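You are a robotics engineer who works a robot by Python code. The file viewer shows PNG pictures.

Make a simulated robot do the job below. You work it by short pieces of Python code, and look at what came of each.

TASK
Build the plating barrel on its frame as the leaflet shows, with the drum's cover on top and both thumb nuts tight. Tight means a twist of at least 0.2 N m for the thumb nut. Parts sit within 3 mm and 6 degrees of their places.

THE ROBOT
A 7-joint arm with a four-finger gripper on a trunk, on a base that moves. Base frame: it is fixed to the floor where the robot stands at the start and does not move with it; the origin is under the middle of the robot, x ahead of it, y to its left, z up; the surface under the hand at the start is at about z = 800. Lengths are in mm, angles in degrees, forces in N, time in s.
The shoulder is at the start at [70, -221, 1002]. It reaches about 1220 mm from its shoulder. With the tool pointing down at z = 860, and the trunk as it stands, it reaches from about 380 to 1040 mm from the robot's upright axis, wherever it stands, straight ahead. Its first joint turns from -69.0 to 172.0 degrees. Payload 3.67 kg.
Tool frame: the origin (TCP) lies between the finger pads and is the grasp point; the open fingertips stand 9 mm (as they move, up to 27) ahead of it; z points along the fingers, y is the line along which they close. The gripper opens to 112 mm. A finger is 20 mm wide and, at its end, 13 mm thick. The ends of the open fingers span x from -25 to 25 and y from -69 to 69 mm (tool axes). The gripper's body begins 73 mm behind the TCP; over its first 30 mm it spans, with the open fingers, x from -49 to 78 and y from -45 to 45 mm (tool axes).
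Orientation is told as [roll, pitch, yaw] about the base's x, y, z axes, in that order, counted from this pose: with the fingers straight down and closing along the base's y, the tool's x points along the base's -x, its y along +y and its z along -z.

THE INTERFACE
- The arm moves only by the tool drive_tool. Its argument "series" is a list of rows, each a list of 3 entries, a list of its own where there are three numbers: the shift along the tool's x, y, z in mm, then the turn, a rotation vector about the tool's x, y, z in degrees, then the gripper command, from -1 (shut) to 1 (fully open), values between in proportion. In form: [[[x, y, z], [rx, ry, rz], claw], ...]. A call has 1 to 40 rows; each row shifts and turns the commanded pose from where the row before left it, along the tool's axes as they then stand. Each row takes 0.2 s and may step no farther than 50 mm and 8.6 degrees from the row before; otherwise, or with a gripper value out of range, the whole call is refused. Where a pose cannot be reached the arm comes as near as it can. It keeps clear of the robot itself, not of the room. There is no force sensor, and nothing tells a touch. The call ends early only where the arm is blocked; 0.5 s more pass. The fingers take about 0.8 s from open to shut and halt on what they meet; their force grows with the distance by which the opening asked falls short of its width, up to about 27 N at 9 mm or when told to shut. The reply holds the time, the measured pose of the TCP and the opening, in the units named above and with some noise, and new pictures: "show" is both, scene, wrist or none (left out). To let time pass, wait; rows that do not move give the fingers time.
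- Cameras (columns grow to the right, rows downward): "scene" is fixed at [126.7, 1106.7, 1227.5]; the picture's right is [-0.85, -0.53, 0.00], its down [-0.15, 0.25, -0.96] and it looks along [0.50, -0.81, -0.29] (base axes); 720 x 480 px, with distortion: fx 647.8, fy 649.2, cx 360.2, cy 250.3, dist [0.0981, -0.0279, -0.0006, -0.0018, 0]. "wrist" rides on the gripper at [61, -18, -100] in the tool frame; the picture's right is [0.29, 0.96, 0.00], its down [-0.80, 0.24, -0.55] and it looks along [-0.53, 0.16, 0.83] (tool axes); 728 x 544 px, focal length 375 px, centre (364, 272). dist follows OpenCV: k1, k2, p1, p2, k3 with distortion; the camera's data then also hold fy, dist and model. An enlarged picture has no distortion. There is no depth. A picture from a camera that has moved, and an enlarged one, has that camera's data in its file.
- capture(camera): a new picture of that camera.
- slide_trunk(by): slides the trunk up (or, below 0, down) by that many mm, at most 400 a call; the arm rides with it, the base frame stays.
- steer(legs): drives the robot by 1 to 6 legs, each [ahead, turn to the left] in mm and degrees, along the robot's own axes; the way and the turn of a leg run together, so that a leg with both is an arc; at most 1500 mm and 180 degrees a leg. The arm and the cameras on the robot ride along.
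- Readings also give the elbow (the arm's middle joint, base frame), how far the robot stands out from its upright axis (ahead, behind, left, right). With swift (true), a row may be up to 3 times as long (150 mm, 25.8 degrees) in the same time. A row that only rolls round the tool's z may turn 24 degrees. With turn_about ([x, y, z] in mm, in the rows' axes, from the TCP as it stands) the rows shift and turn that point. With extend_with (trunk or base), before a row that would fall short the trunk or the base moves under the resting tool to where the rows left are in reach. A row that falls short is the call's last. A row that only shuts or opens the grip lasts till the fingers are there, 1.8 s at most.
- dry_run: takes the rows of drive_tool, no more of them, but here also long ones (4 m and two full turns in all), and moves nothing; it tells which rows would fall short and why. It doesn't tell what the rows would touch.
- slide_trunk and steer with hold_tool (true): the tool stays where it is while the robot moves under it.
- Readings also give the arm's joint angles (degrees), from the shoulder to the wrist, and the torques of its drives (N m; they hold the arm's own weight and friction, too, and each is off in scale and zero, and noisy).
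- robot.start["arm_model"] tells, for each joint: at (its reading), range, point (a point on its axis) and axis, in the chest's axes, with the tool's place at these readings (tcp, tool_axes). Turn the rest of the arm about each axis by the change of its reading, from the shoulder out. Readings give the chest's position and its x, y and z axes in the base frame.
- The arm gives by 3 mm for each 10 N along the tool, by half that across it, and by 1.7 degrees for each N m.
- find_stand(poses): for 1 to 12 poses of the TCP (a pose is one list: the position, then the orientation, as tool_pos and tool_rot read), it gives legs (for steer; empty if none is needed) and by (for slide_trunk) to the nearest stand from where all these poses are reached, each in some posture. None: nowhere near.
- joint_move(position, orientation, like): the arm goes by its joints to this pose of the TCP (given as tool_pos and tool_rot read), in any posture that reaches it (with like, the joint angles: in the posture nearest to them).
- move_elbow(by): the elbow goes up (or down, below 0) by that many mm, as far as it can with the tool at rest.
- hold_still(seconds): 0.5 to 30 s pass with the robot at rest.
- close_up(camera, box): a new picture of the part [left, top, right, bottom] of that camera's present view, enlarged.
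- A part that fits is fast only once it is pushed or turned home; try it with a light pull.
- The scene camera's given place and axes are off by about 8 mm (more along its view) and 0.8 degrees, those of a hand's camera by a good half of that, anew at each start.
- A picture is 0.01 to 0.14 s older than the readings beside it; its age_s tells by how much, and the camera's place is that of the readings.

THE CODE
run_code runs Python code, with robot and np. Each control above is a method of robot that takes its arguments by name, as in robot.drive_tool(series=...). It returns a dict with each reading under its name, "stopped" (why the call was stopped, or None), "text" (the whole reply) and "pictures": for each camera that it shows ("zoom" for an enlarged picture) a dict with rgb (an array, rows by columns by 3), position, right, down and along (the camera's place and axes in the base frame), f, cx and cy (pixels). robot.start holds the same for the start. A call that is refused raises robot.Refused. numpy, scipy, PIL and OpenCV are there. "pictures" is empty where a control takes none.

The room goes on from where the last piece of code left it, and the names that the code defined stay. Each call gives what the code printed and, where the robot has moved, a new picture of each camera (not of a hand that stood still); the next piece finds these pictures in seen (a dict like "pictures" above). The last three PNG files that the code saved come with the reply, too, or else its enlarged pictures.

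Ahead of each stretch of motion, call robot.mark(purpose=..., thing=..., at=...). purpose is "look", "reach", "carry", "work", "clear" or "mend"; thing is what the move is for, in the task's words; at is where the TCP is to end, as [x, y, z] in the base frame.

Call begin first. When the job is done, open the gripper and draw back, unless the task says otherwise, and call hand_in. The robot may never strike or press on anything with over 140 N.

Request:
begin()

```text
The code runs in /workdir/runs/start0.
time: 0.0
tool_pos: [636.4, 13.3, 1147.5]
tool_rot: [0.0, 0.0, 0.0]
opening: 111.9
joint angles: [167.6, -3.2, 23.6, 97.6, -2.2, -69.7, 24.5]
joint torques: [27.9, 9.46, 0.19, -18.72, 0.16, -0.25, 0.14]
elbow: [213.9, -181.7, 1502.6]
trunk travel left (down, up): [-450.0, 390.0]
robot x, y, heading: [3.0, -0.0, -0.0]
stands out: [697.0, 280.0, 300.0, 300.0]
chest position: [-0.4, 0.4, 1002.4]
chest axes: [[1.0, 0.0, -0.0001], [0.0, 1.0, 0.0002], [0.0001, -0.0002, 1.0]]
at 0 s; pictures: scene, wrist
```

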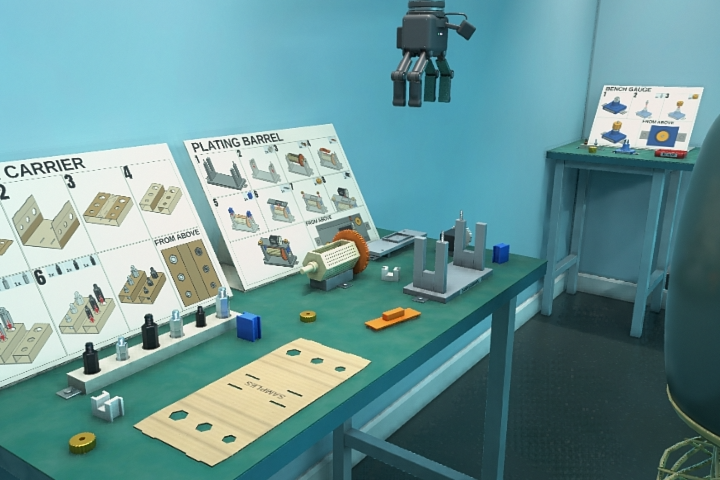

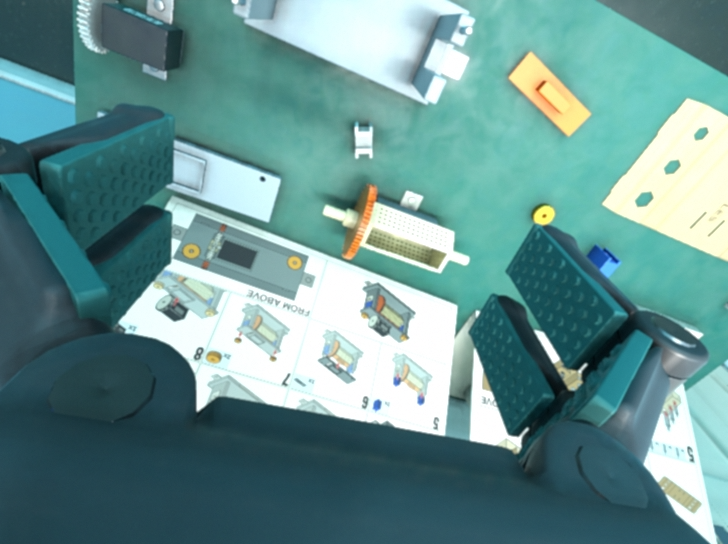

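```python
from PIL import Image
import cv2
print(robot.start.keys())
print(robot.start["arm_model"])
def save(p,name):
    Image.fromarray(p['rgb'] if isinstance(p,dict) else p).save(name)
r=robot.close_up(camera="scene", box=[180,115,390,295])
z=r['pictures']['zoom']; print(z['rgb'].shape,{k:v for k,v in z.items() if k!='rgb'})
save(z,'leaf.png')
```

```text
dict_keys(['stopped', 'text', 'time', 'tool_pos', 'tool_rot', 'opening', 'joint angles', 'joint torques', 'elbow', 'trunk travel left (down, up)', 'robot x, y, heading', 'stands out', 'chest position', 'chest axes', 'pictures', 'arm_model'])
{'at': [167.6, -3.23, 23.62, 97.65, -2.18, -69.71, 24.5], 'range': [[-66.0, 170.0], [-23.0, 147.0], [-147.0, 147.0], [2.0, 144.0], [-164.0, 164.0], [-115.0, 115.0], [-172.0, 172.0]], 'point': [[69.9, -136.0, 0.1], [69.9, -221.3, 0.1], [103.3, -212.5, 152.3], [213.8, -177.3, 499.2], [357.0, -113.6, 480.2], [635.6, 13.4, 367.1], [635.7, 13.3, 312.1]], 'axis': [[0.0, -1.0, 0.0002], [0.9767, 0.0, -0.2146], [0.2143, 0.0564, 0.9751], [-0.4024, 0.9148, 0.0355], [0.8536, 0.389, -0.3466], [0.4147, -0.9099, 0.0002], [0.0002, -0.0001, -1.0]], 'slides': [False, False, False, False, False, False, False], 'tcp': [635.7, 13.3, 145.6], 'tool_axes': [[-1.0, 0.0, -0.0002], [0.0, 1.0, -0.0001], [0.0002, -0.0001, -1.0]]}
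(482, 720, 3) {'position': array([ 126.7, 1106.7, 1227.5]), 'right': array([-0.8511, -0.525 ,  0.    ]), 'down': array([-0.1543,  0.2502, -0.9558]), 'along': array([ 0.5018, -0.8135, -0.294 ]), 'f': 1745.2, 'cx': 560.3, 'cy': 362.0, 'age_s': 0.033}
at 0 s; pictures: leaf.png
```

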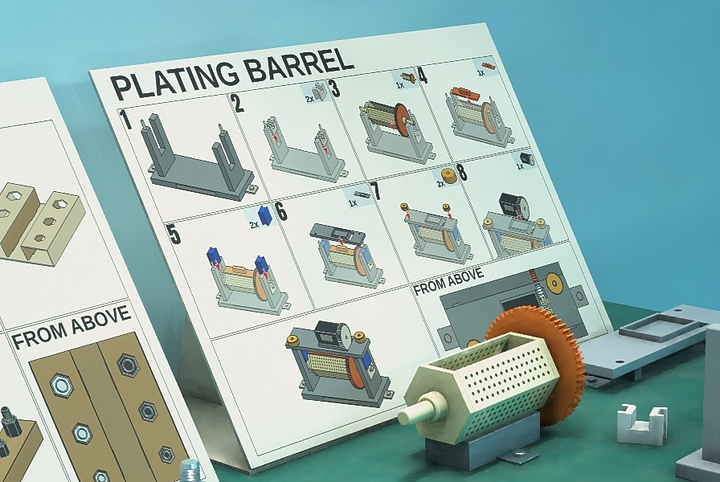

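```python
def zoom(cam,box,name=None,scale=None):
    r=robot.close_up(camera=cam, box=box)
    z=r['pictures']['zoom']
    if name:
        im=Image.fromarray(z['rgb'])
        if scale: im=im.resize((int(im.width*scale),int(im.height*scale)),Image.LANCZOS)
        im.save(name)
    return z
z1=zoom('scene',[190,140,290,200],'a.png',1.6)
z2=zoom('scene',[262,130,362,190],'b.png',1.6)
z3=zoom('scene',[205,180,305,240],'c.png',1.6)
```

```text
at 0 s; pictures: a.png, b.png, c.png
```

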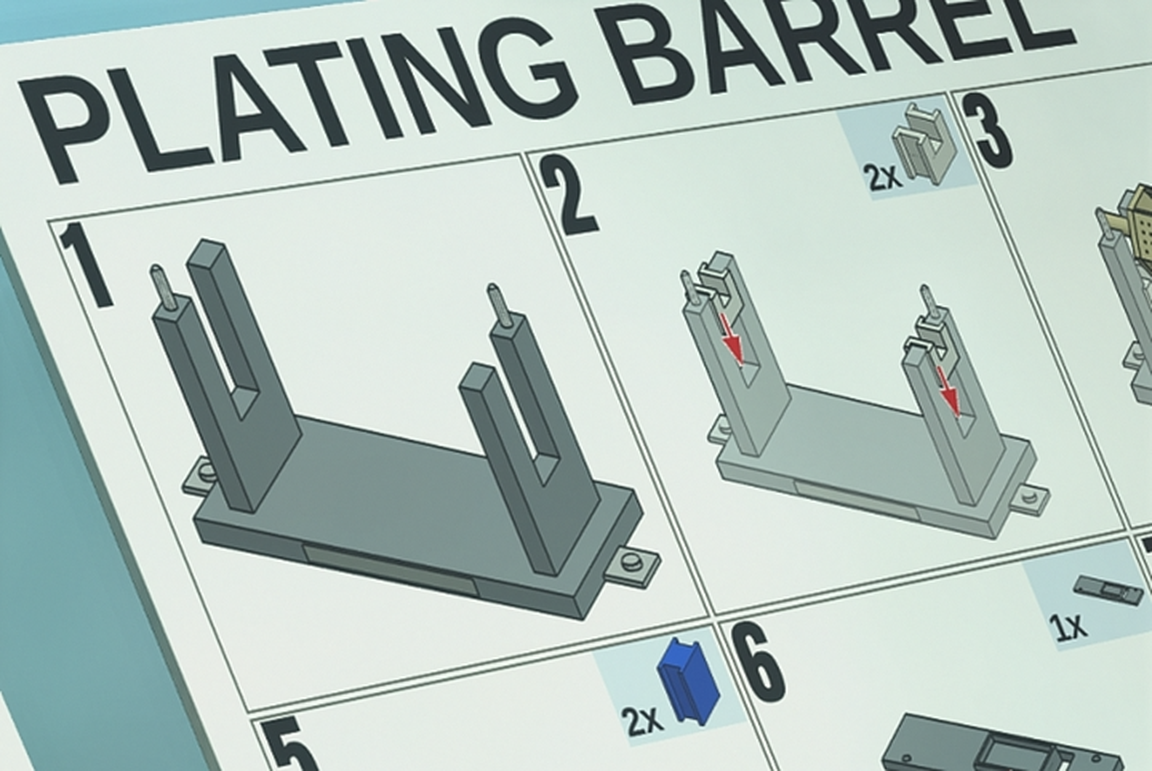

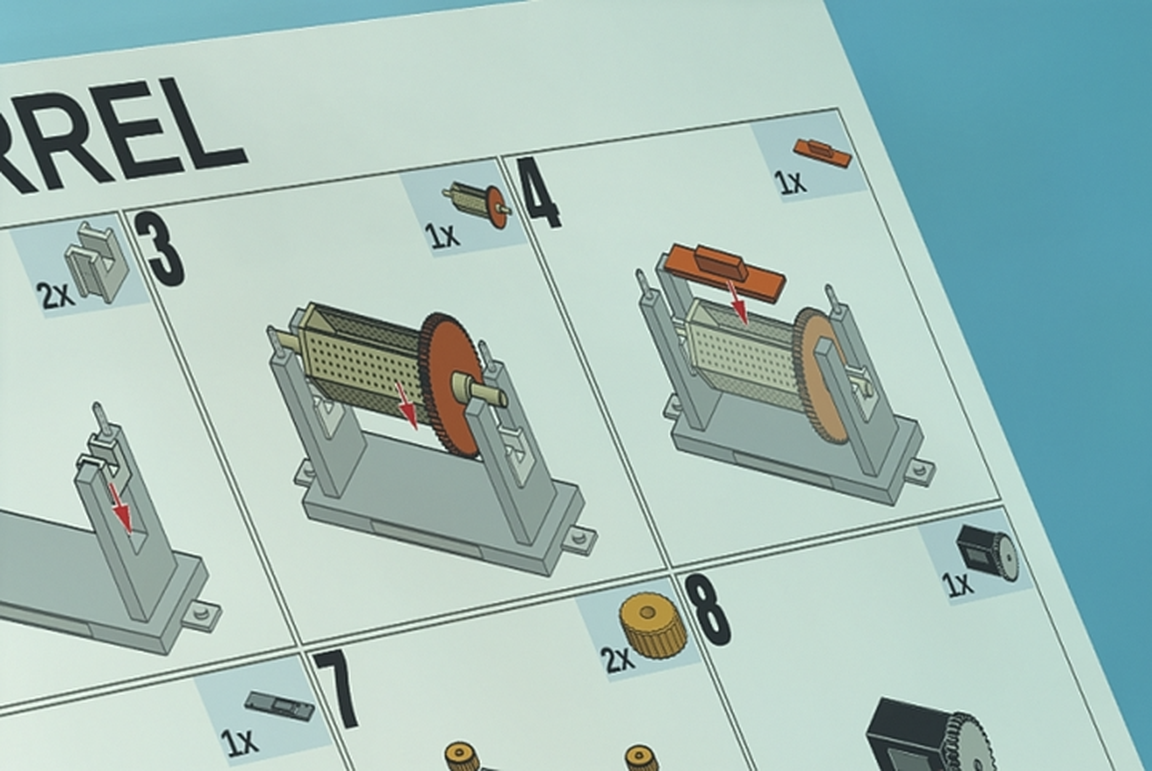

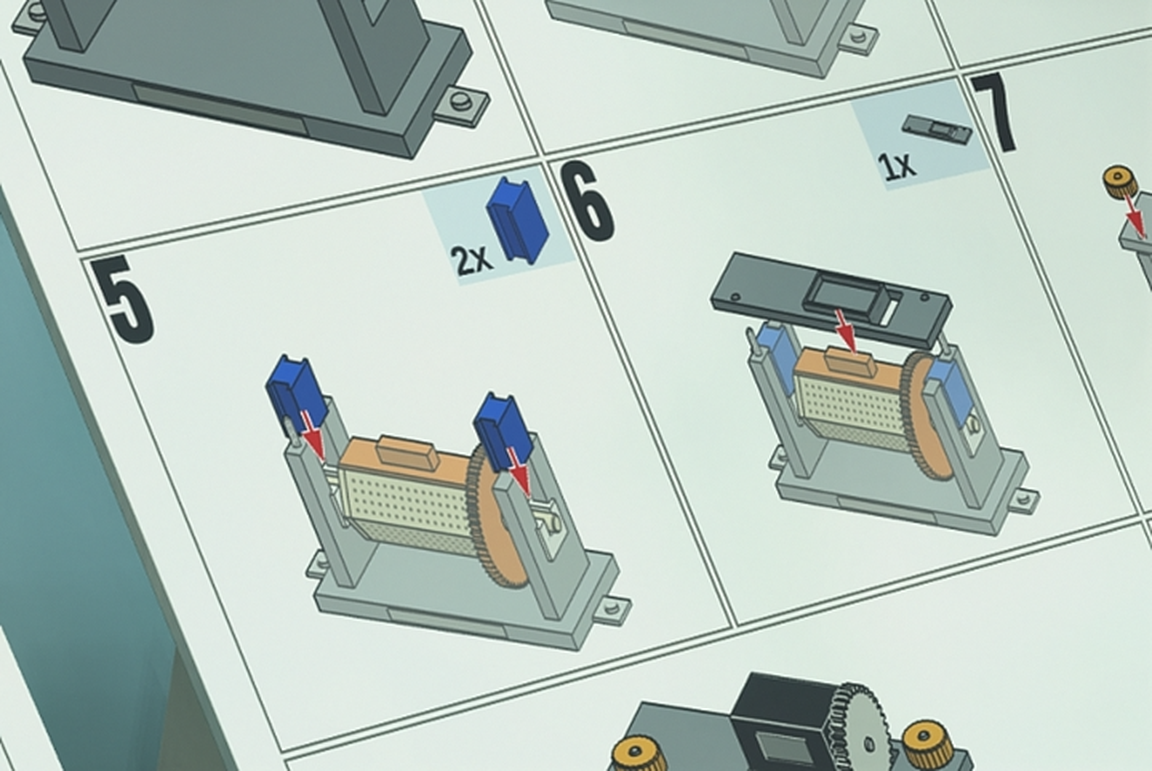

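```python
z1=zoom('scene',[275,165,375,225],'a.png',1.6)
z2=zoom('scene',[230,220,320,280],'b.png',1.6)
z3=zoom('wrist',[150,190,330,325],'c.png',1.6)
```

```text
at 0 s; pictures: a.png, b.png, c.png
```

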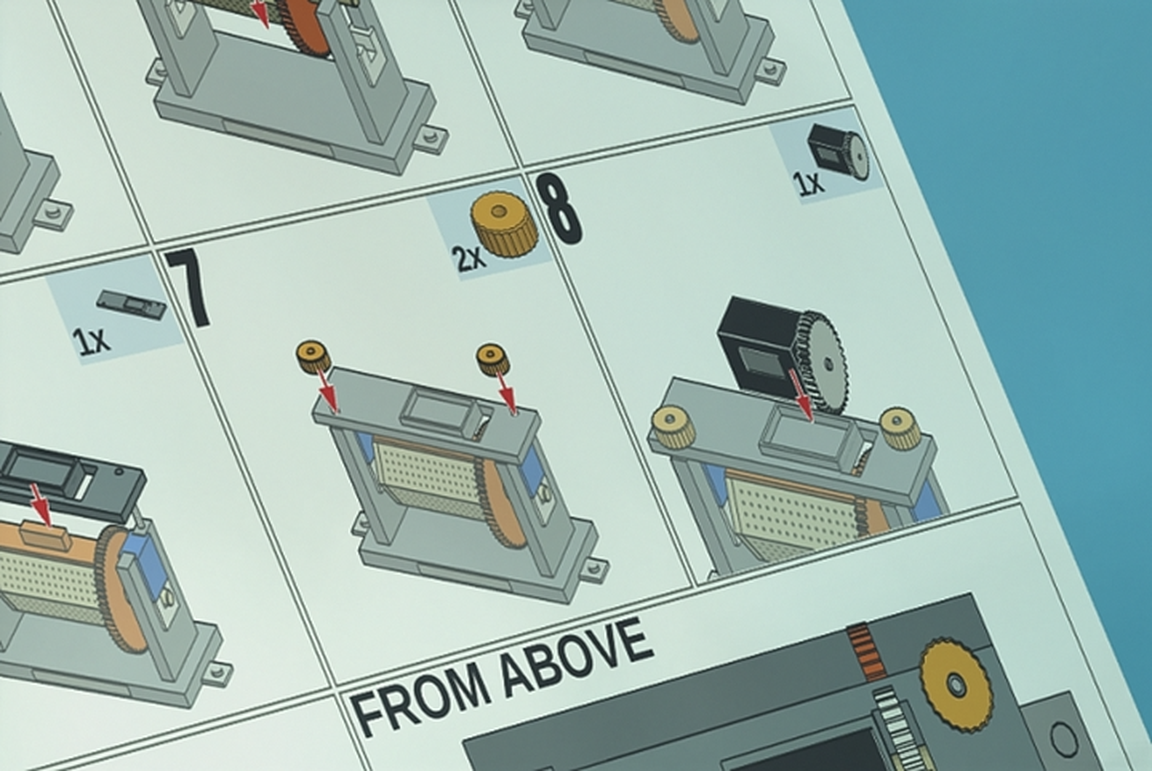

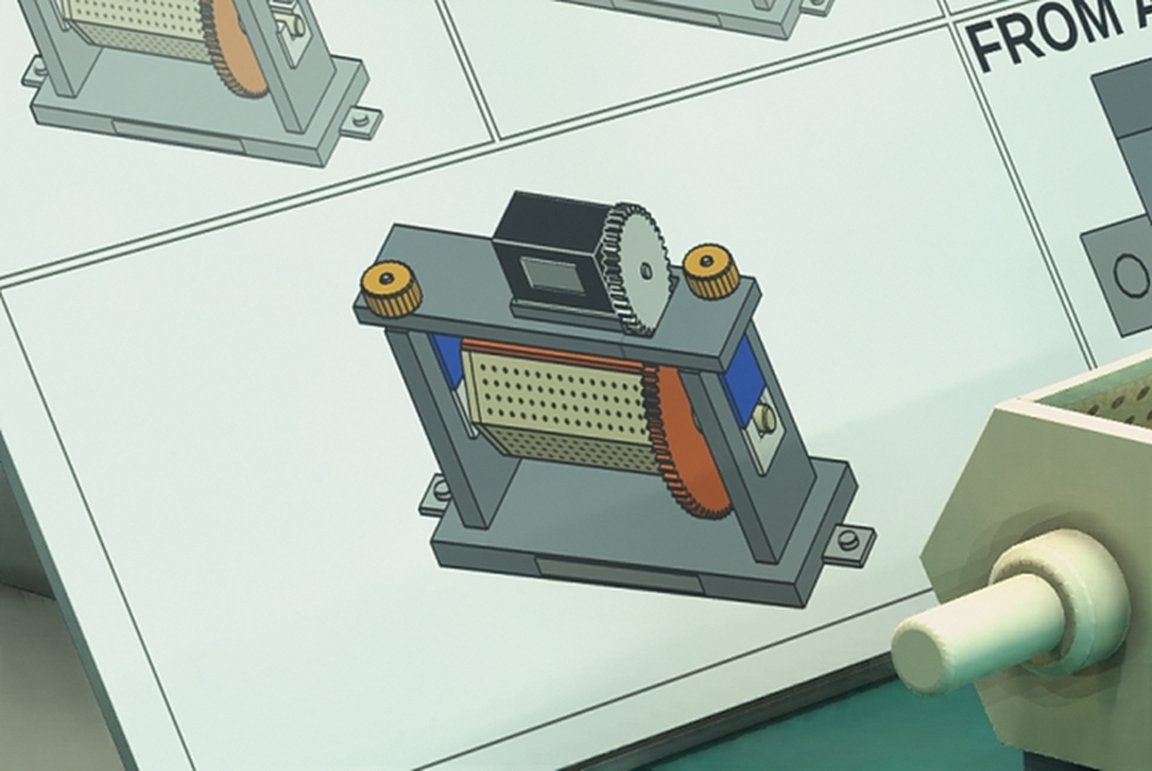

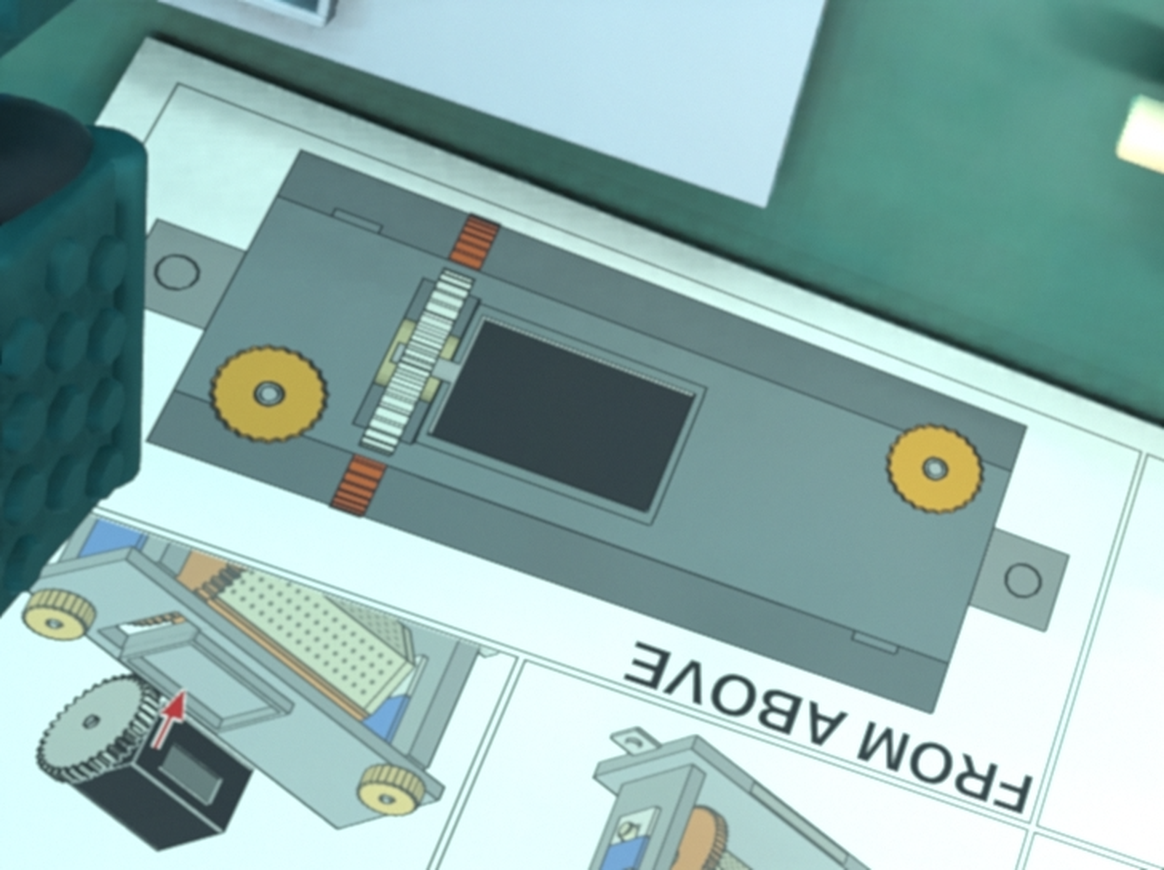

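```python
z1=zoom('scene',[390,195,520,310],'a.png',1.6)
z2=zoom('scene',[290,215,430,335],'b.png',1.6)
z3=zoom('wrist',[220,0,490,200],'c.png',1.6)
```

```text
at 0 s; pictures: a.png, b.png, c.png
```

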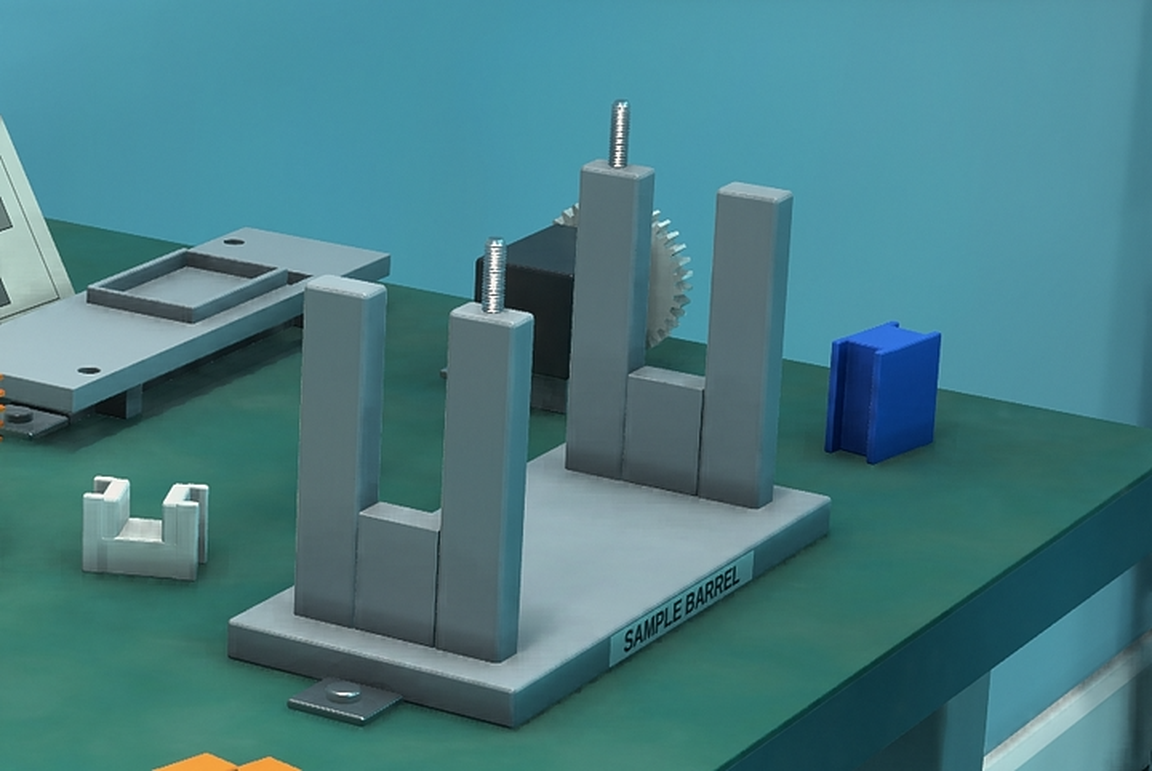

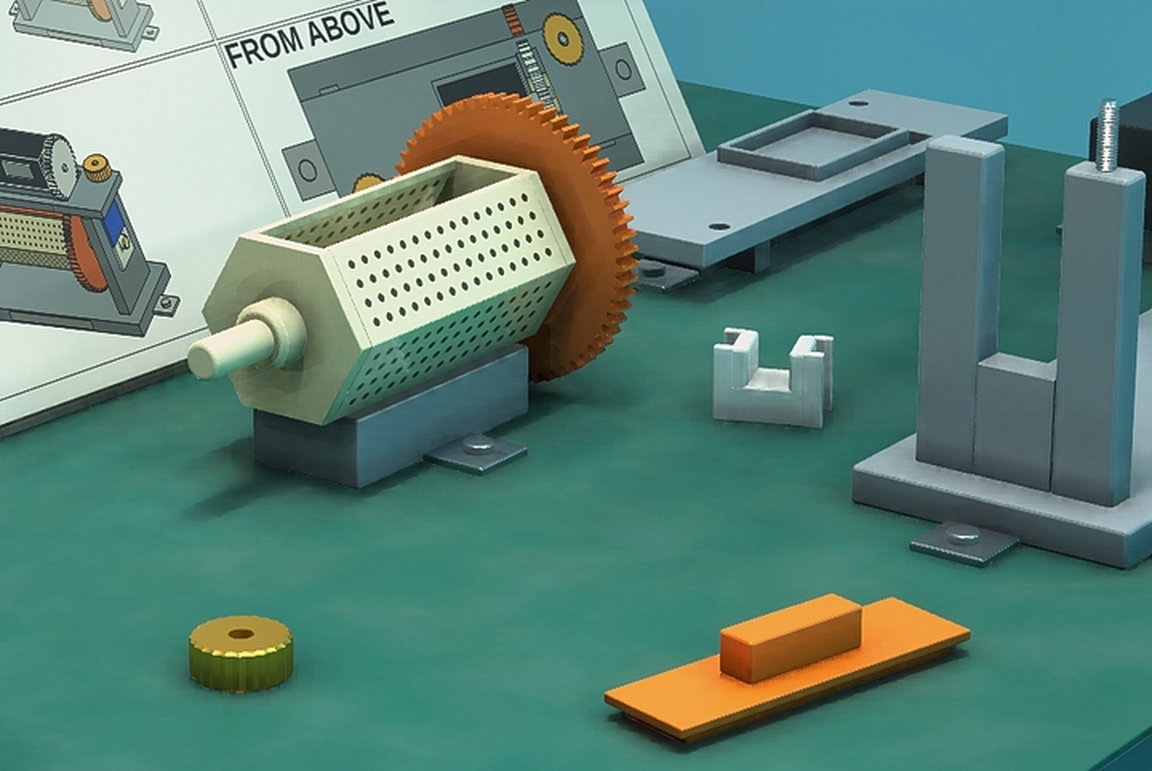

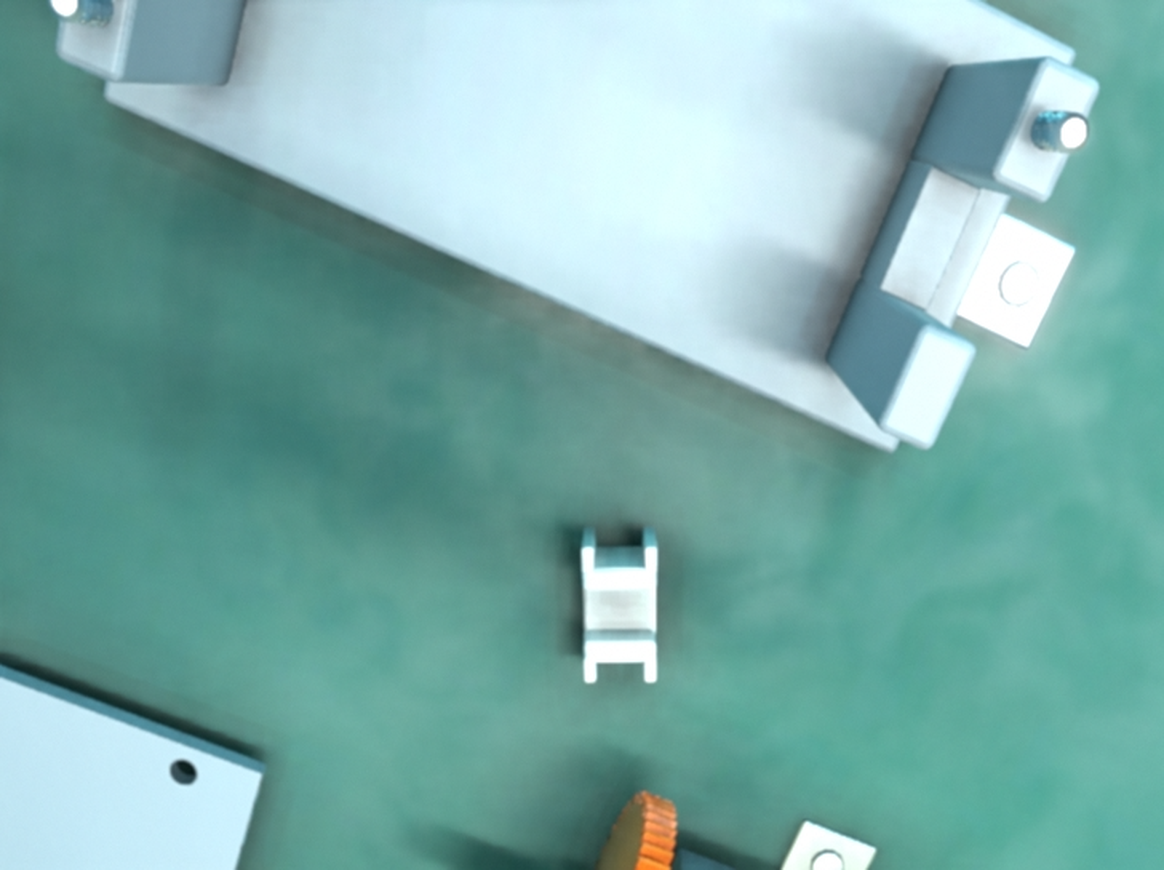

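```python
z1=zoom('scene',[50,370,170,460],'a.png',1.6)
z2=zoom('scene',[210,280,330,360],'b.png',1.6)
z3=zoom('wrist',[40,0,280,230],'c.png',1.6)
```

```text
at 0 s; pictures: a.png, b.png, c.png
```

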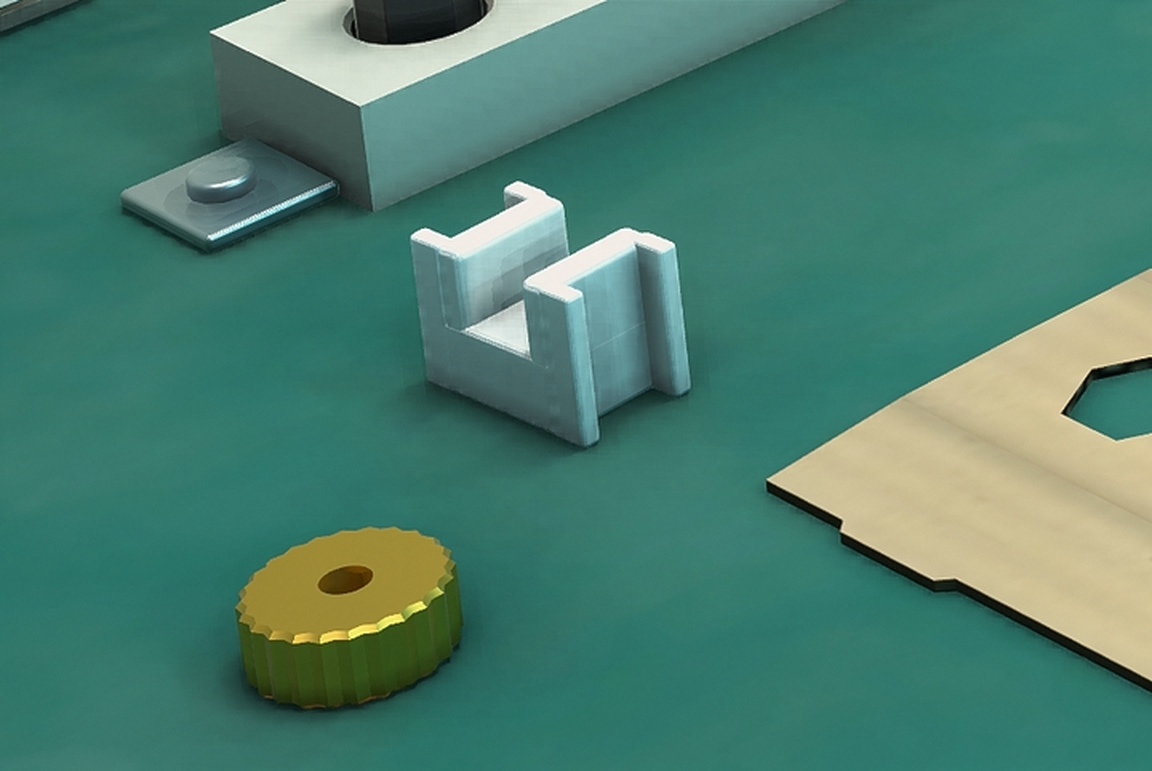

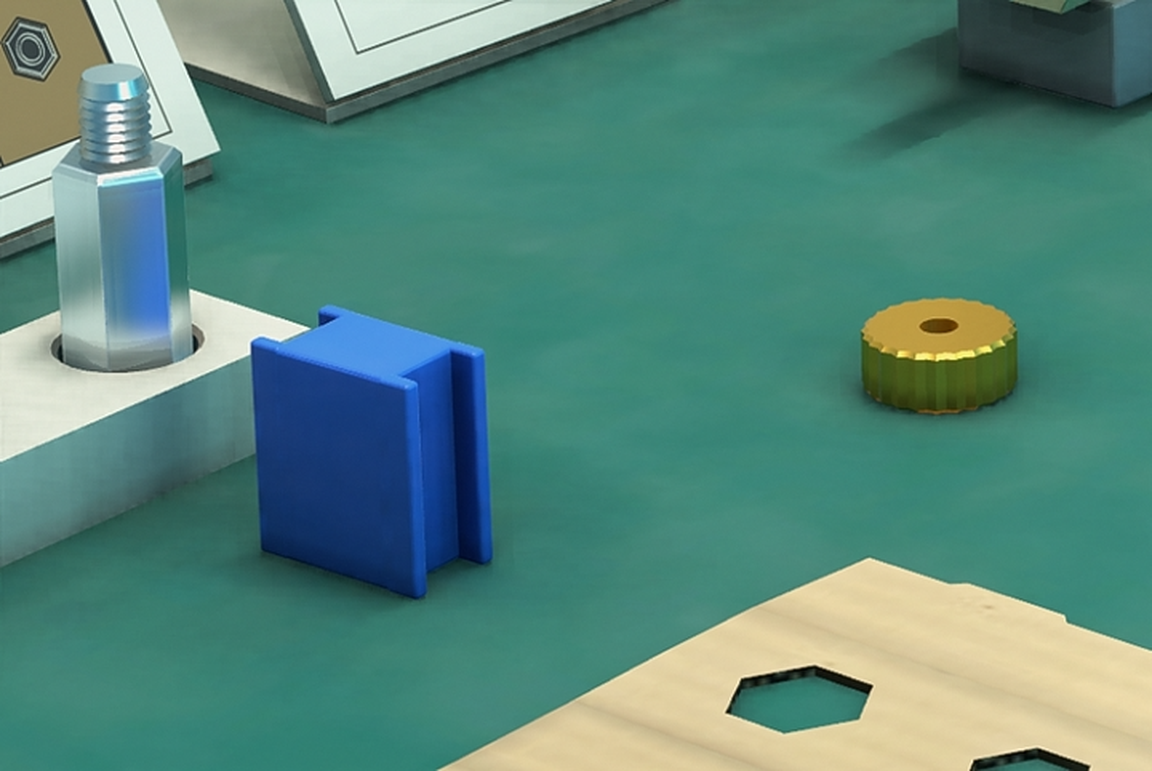

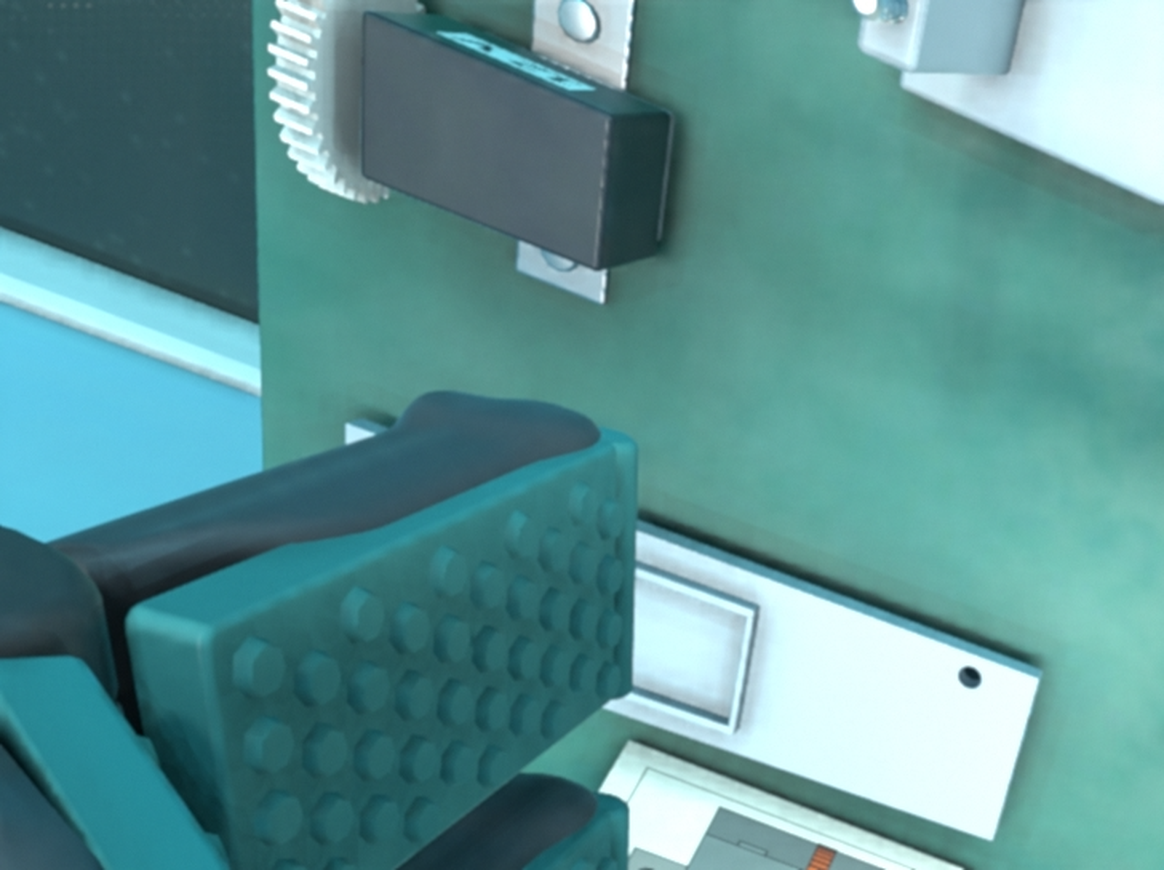

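```python
from scipy.spatial.transform import Rotation as Rot
from scipy.optimize import least_squares
import pickle, os
R0=np.diag([-1.,1.,-1.])
def Rtool(rpy): return Rot.from_euler('xyz',rpy,degrees=True).as_matrix()@R0
def rpy_of(R): return Rot.from_matrix(R@R0.T).as_euler('xyz',degrees=True)
PIC={}
def snap(name,cam,box=None,show=True,scale=1.0):
    if box is None:
        r=robot.capture(camera=cam); p=r['pictures'][cam]
    else:
        r=robot.close_up(camera=cam,box=[int(b) for b in box]); p=r['pictures']['zoom']
    p=dict(p); p['cam']=cam
    p['tool_pos']=r.get('tool_pos'); p['tool_rot']=r.get('tool_rot')
    PIC[name]=p
    if show:
        im=Image.fromarray(p['rgb'])
        if scale!=1: im=im.resize((int(im.width*scale),int(im.height*scale)),Image.LANCZOS)
        im.save(name+'.png')
    return p
r=robot.capture(camera='wrist'); print(r.keys()); print(r['text']); print({k:v for k,v in r['pictures']['wrist'].items() if k!='rgb'})
r=robot.close_up(camera='wrist',box=[0,0,100,100]); print(r.keys()); print(r['text']); print({k:v for k,v in r['pictures']['zoom'].items() if k!='rgb'})
print({k:v for k,v in robot.start['pictures']['scene'].items() if k!='rgb'})
print({k:v for k,v in robot.start['pictures']['wrist'].items() if k!='rgb'})
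for i in range(4):
    r=robot.capture(camera='wrist'); print(r['pictures']['wrist']['position'],r['pictures']['wrist']['along'],r['pictures']['wrist']['right'])
```

```text
dict_keys(['stopped', 'text', 'taken', 'pictures'])
taken
{'position': array([ 575.9,   -5.3, 1247.2]), 'right': array([-0.2879,  0.9576,  0.0021]), 'down': array([0.7981, 0.2389, 0.5531]), 'along': array([ 0.5292,  0.1609, -0.8331]), 'f': 374.8, 'cx': 364.0, 'cy': 272.0, 'age_s': 0.044}
dict_keys(['stopped', 'text', '5.44 times; it has an f, cx and cy of its own', 'pictures'])
5.44 times; it has an f, cx and cy of its own
{'position': array([ 575.9,   -5.3, 1247.2]), 'right': array([-0.2879,  0.9576,  0.0021]), 'down': array([0.7981, 0.2389, 0.5531]), 'along': array([ 0.5292,  0.1609, -0.8331]), 'f': 2038.7, 'cx': 1980.2, 'cy': 1479.7, 'age_s': 0.044}
{'position': array([ 126.7, 1106.7, 1227.5]), 'right': array([-0.8511, -0.525 ,  0.    ]), 'down': array([-0.1543,  0.2502, -0.9558]), 'along': array([ 0.5018, -0.8135, -0.294 ]), 'f': 647.8, 'cx': 360.2, 'cy': 250.3, 'fy': 649.2, 'dist': array([ 0.0981, -0.0279, -0.0006, -0.0018,  0.    ]), 'model': 'radial', 'age_s': 0.033}
{'position': array([ 575.9,   -5.3, 1247.2]), 'right': array([-0.2879,  0.9576,  0.0021]), 'down': array([0.7981, 0.2389, 0.5531]), 'along': array([ 0.5292,  0.1609, -0.8331]), 'f': 374.8, 'cx': 364.0, 'cy': 272.0, 'age_s': 0.044}
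[ 575.9   -5.3 1247.2] [ 0.5292  0.1609 -0.8331] [-0.2879  0.9576  0.0021]
[ 575.9   -5.3 1247.2] [ 0.5292  0.1609 -0.8331] [-0.2879  0.9576  0.0021]
[ 575.9   -5.3 1247.2] [ 0.5292  0.1609 -0.8331] [-0.2879  0.9576  0.0021]
[ 575.9   -5.3 1247.2] [ 0.5292  0.1609 -0.8331] [-0.2879  0.9576  0.0021]
at 0 s; pictures: 016_zoom.png
```

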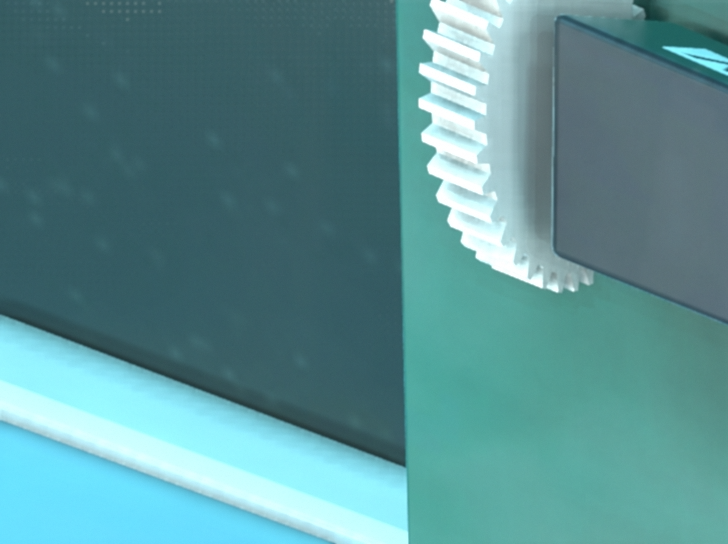

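```python
CUR={'pos':np.array(robot.start['tool_pos']),'rot':np.array(robot.start['tool_rot'])}
def snap(name,cam,box=None,show=True,scale=1.6):
    if box is None:
        r=robot.capture(camera=cam); p=r['pictures'][cam]
    else:
        r=robot.close_up(camera=cam,box=[int(b) for b in box]); p=r['pictures']['zoom']
    p=dict(p); p['cam']=cam
    p['tool_pos']=CUR['pos'].copy(); p['tool_rot']=CUR['rot'].copy()
    p['scale']=scale
    PIC[name]=p
    if show:
        im=Image.fromarray(p['rgb'])
        if scale!=1: im=im.resize((int(round(im.width*scale)),int(round(im.height*scale))),Image.LANCZOS)
        im.save(name+'.png')
    return p
CAL={'scene':np.zeros(6),'wrist':np.zeros(6)}
def campose(p,cal=None):
    c=(cal or CAL)[p['cam']]
    R=np.stack([p['right'],p['down'],p['along']],1)
    U,_,Vt=np.linalg.svd(R); R=U@Vt
    pos=p['position']+R@c[:3]
    R=R@Rot.from_rotvec(np.radians(c[3:6])).as_matrix()
    return pos,R
def proj(p,X,cal=None):
    pos,R=campose(p,cal); X=np.atleast_2d(X)
    Y=(X-pos)@R
    x=Y[:,0]/Y[:,2]; y=Y[:,1]/Y[:,2]
    if 'dist' in p:
        k1,k2,p1,p2,k3=p['dist']; r2=x*x+y*y
        d=1+k1*r2+k2*r2*r2+k3*r2**3
        x,y=x*d+2*p1*x*y+p2*(r2+2*x*x), y*d+p1*(r2+2*y*y)+2*p2*x*y
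    return np.stack([p['f']*x+p['cx'],p.get('fy',p['f'])*y+p['cy']],1)
def ray(p,uv,cal=None):
    pos,R=campose(p,cal)
    if 'dist' in p:
        K=np.array([[p['f'],0,p['cx']],[0,p['fy'],p['cy']],[0,0,1]])
        x,y=cv2.undistortPoints(np.array([[uv]],float),K,p['dist'])[0,0]
    else:
        x=(uv[0]-p['cx'])/p['f']; y=(uv[1]-p['cy'])/p['f']
    d=R@np.array([x,y,1.]); return pos,d/np.linalg.norm(d)
def onz(p,uv,z,cal=None):
    o,d=ray(p,uv,cal); return o+d*(z-o[2])/d[2]
def tri(obs,cal=None):
    A=np.zeros((3,3));b=np.zeros(3);rs=[]
    for p,uv in obs:
        o,d=ray(p,uv,cal); M=np.eye(3)-np.outer(d,d); A+=M;b+=M@o; rs.append((M,o))
    X=np.linalg.solve(A,b); return X,[round(float(np.linalg.norm(M@(X-o))),2) for M,o in rs]
np.set_printoptions(precision=2,suppress=True,linewidth=160)
snap('s_frame1','scene',[385,225,505,305]);
snap('s_frame2','scene',[410,205,530,285]);
snap('w0_frame','wrist',[380,0,500,110]);
```

```text
at 0 s; pictures: s_frame1.png, s_frame2.png, w0_frame.png
```

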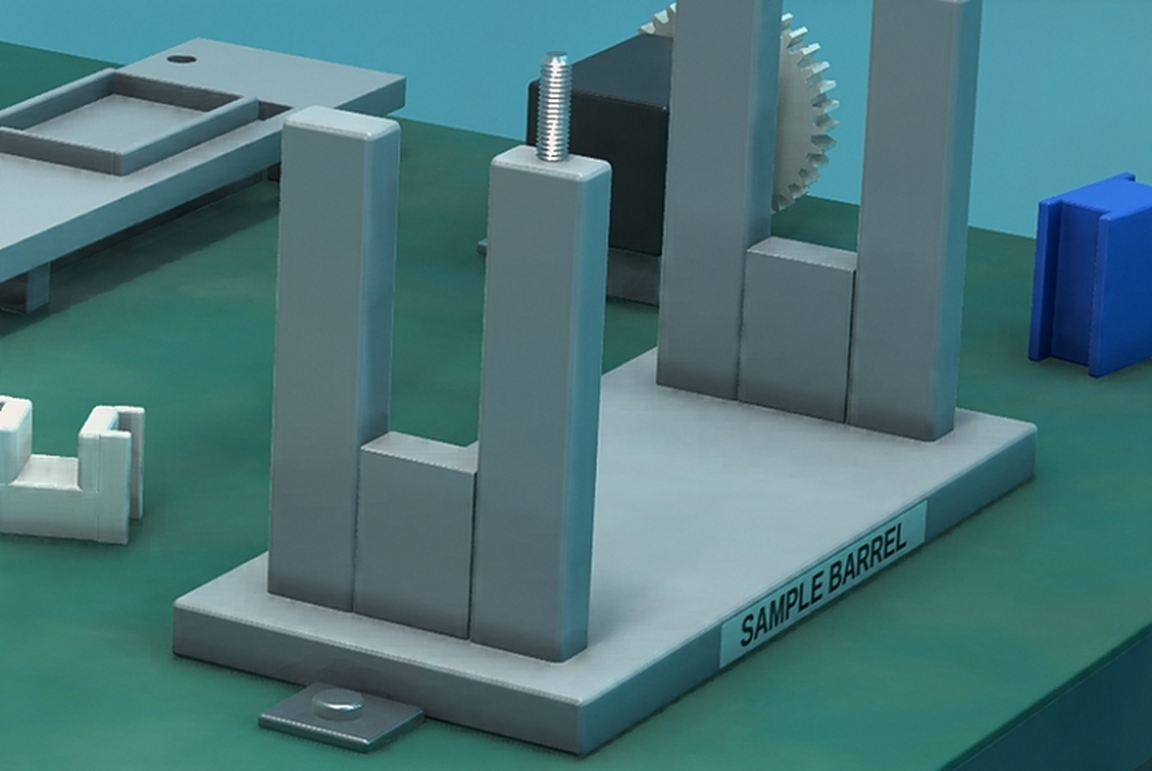

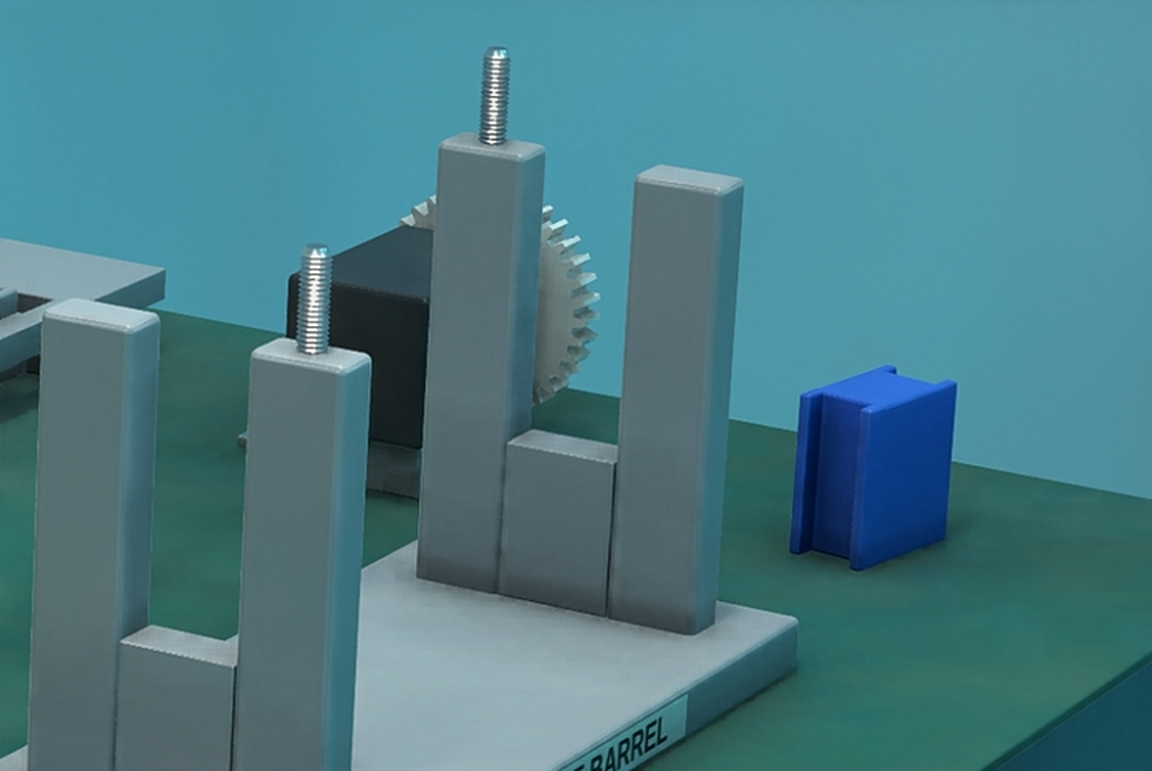

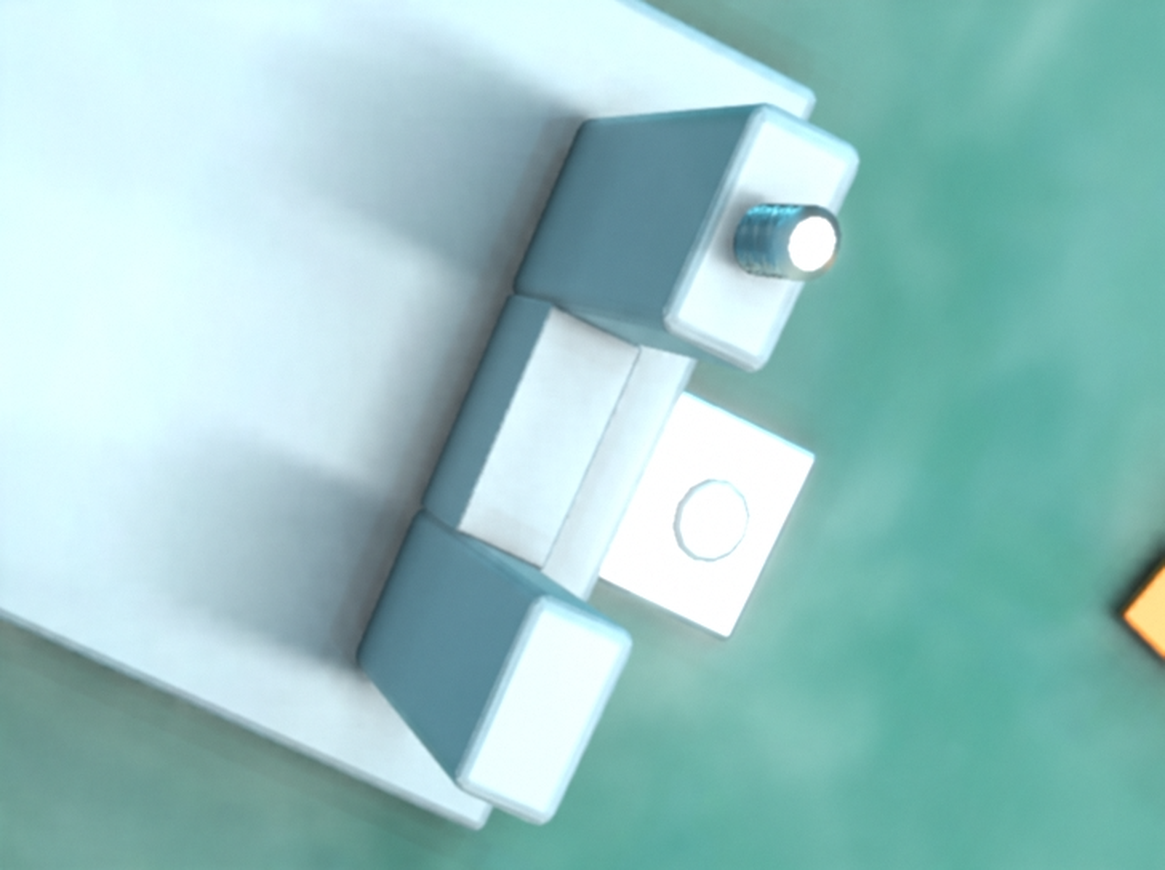

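```python
snap('w0_cover','wrist',[490,45,610,140]);
snap('w0_nut','wrist',[515,180,645,285]);
snap('w0_drum','wrist',[315,165,475,285]);
```

```text
at 0 s; pictures: w0_cover.png, w0_nut.png, w0_drum.png
```

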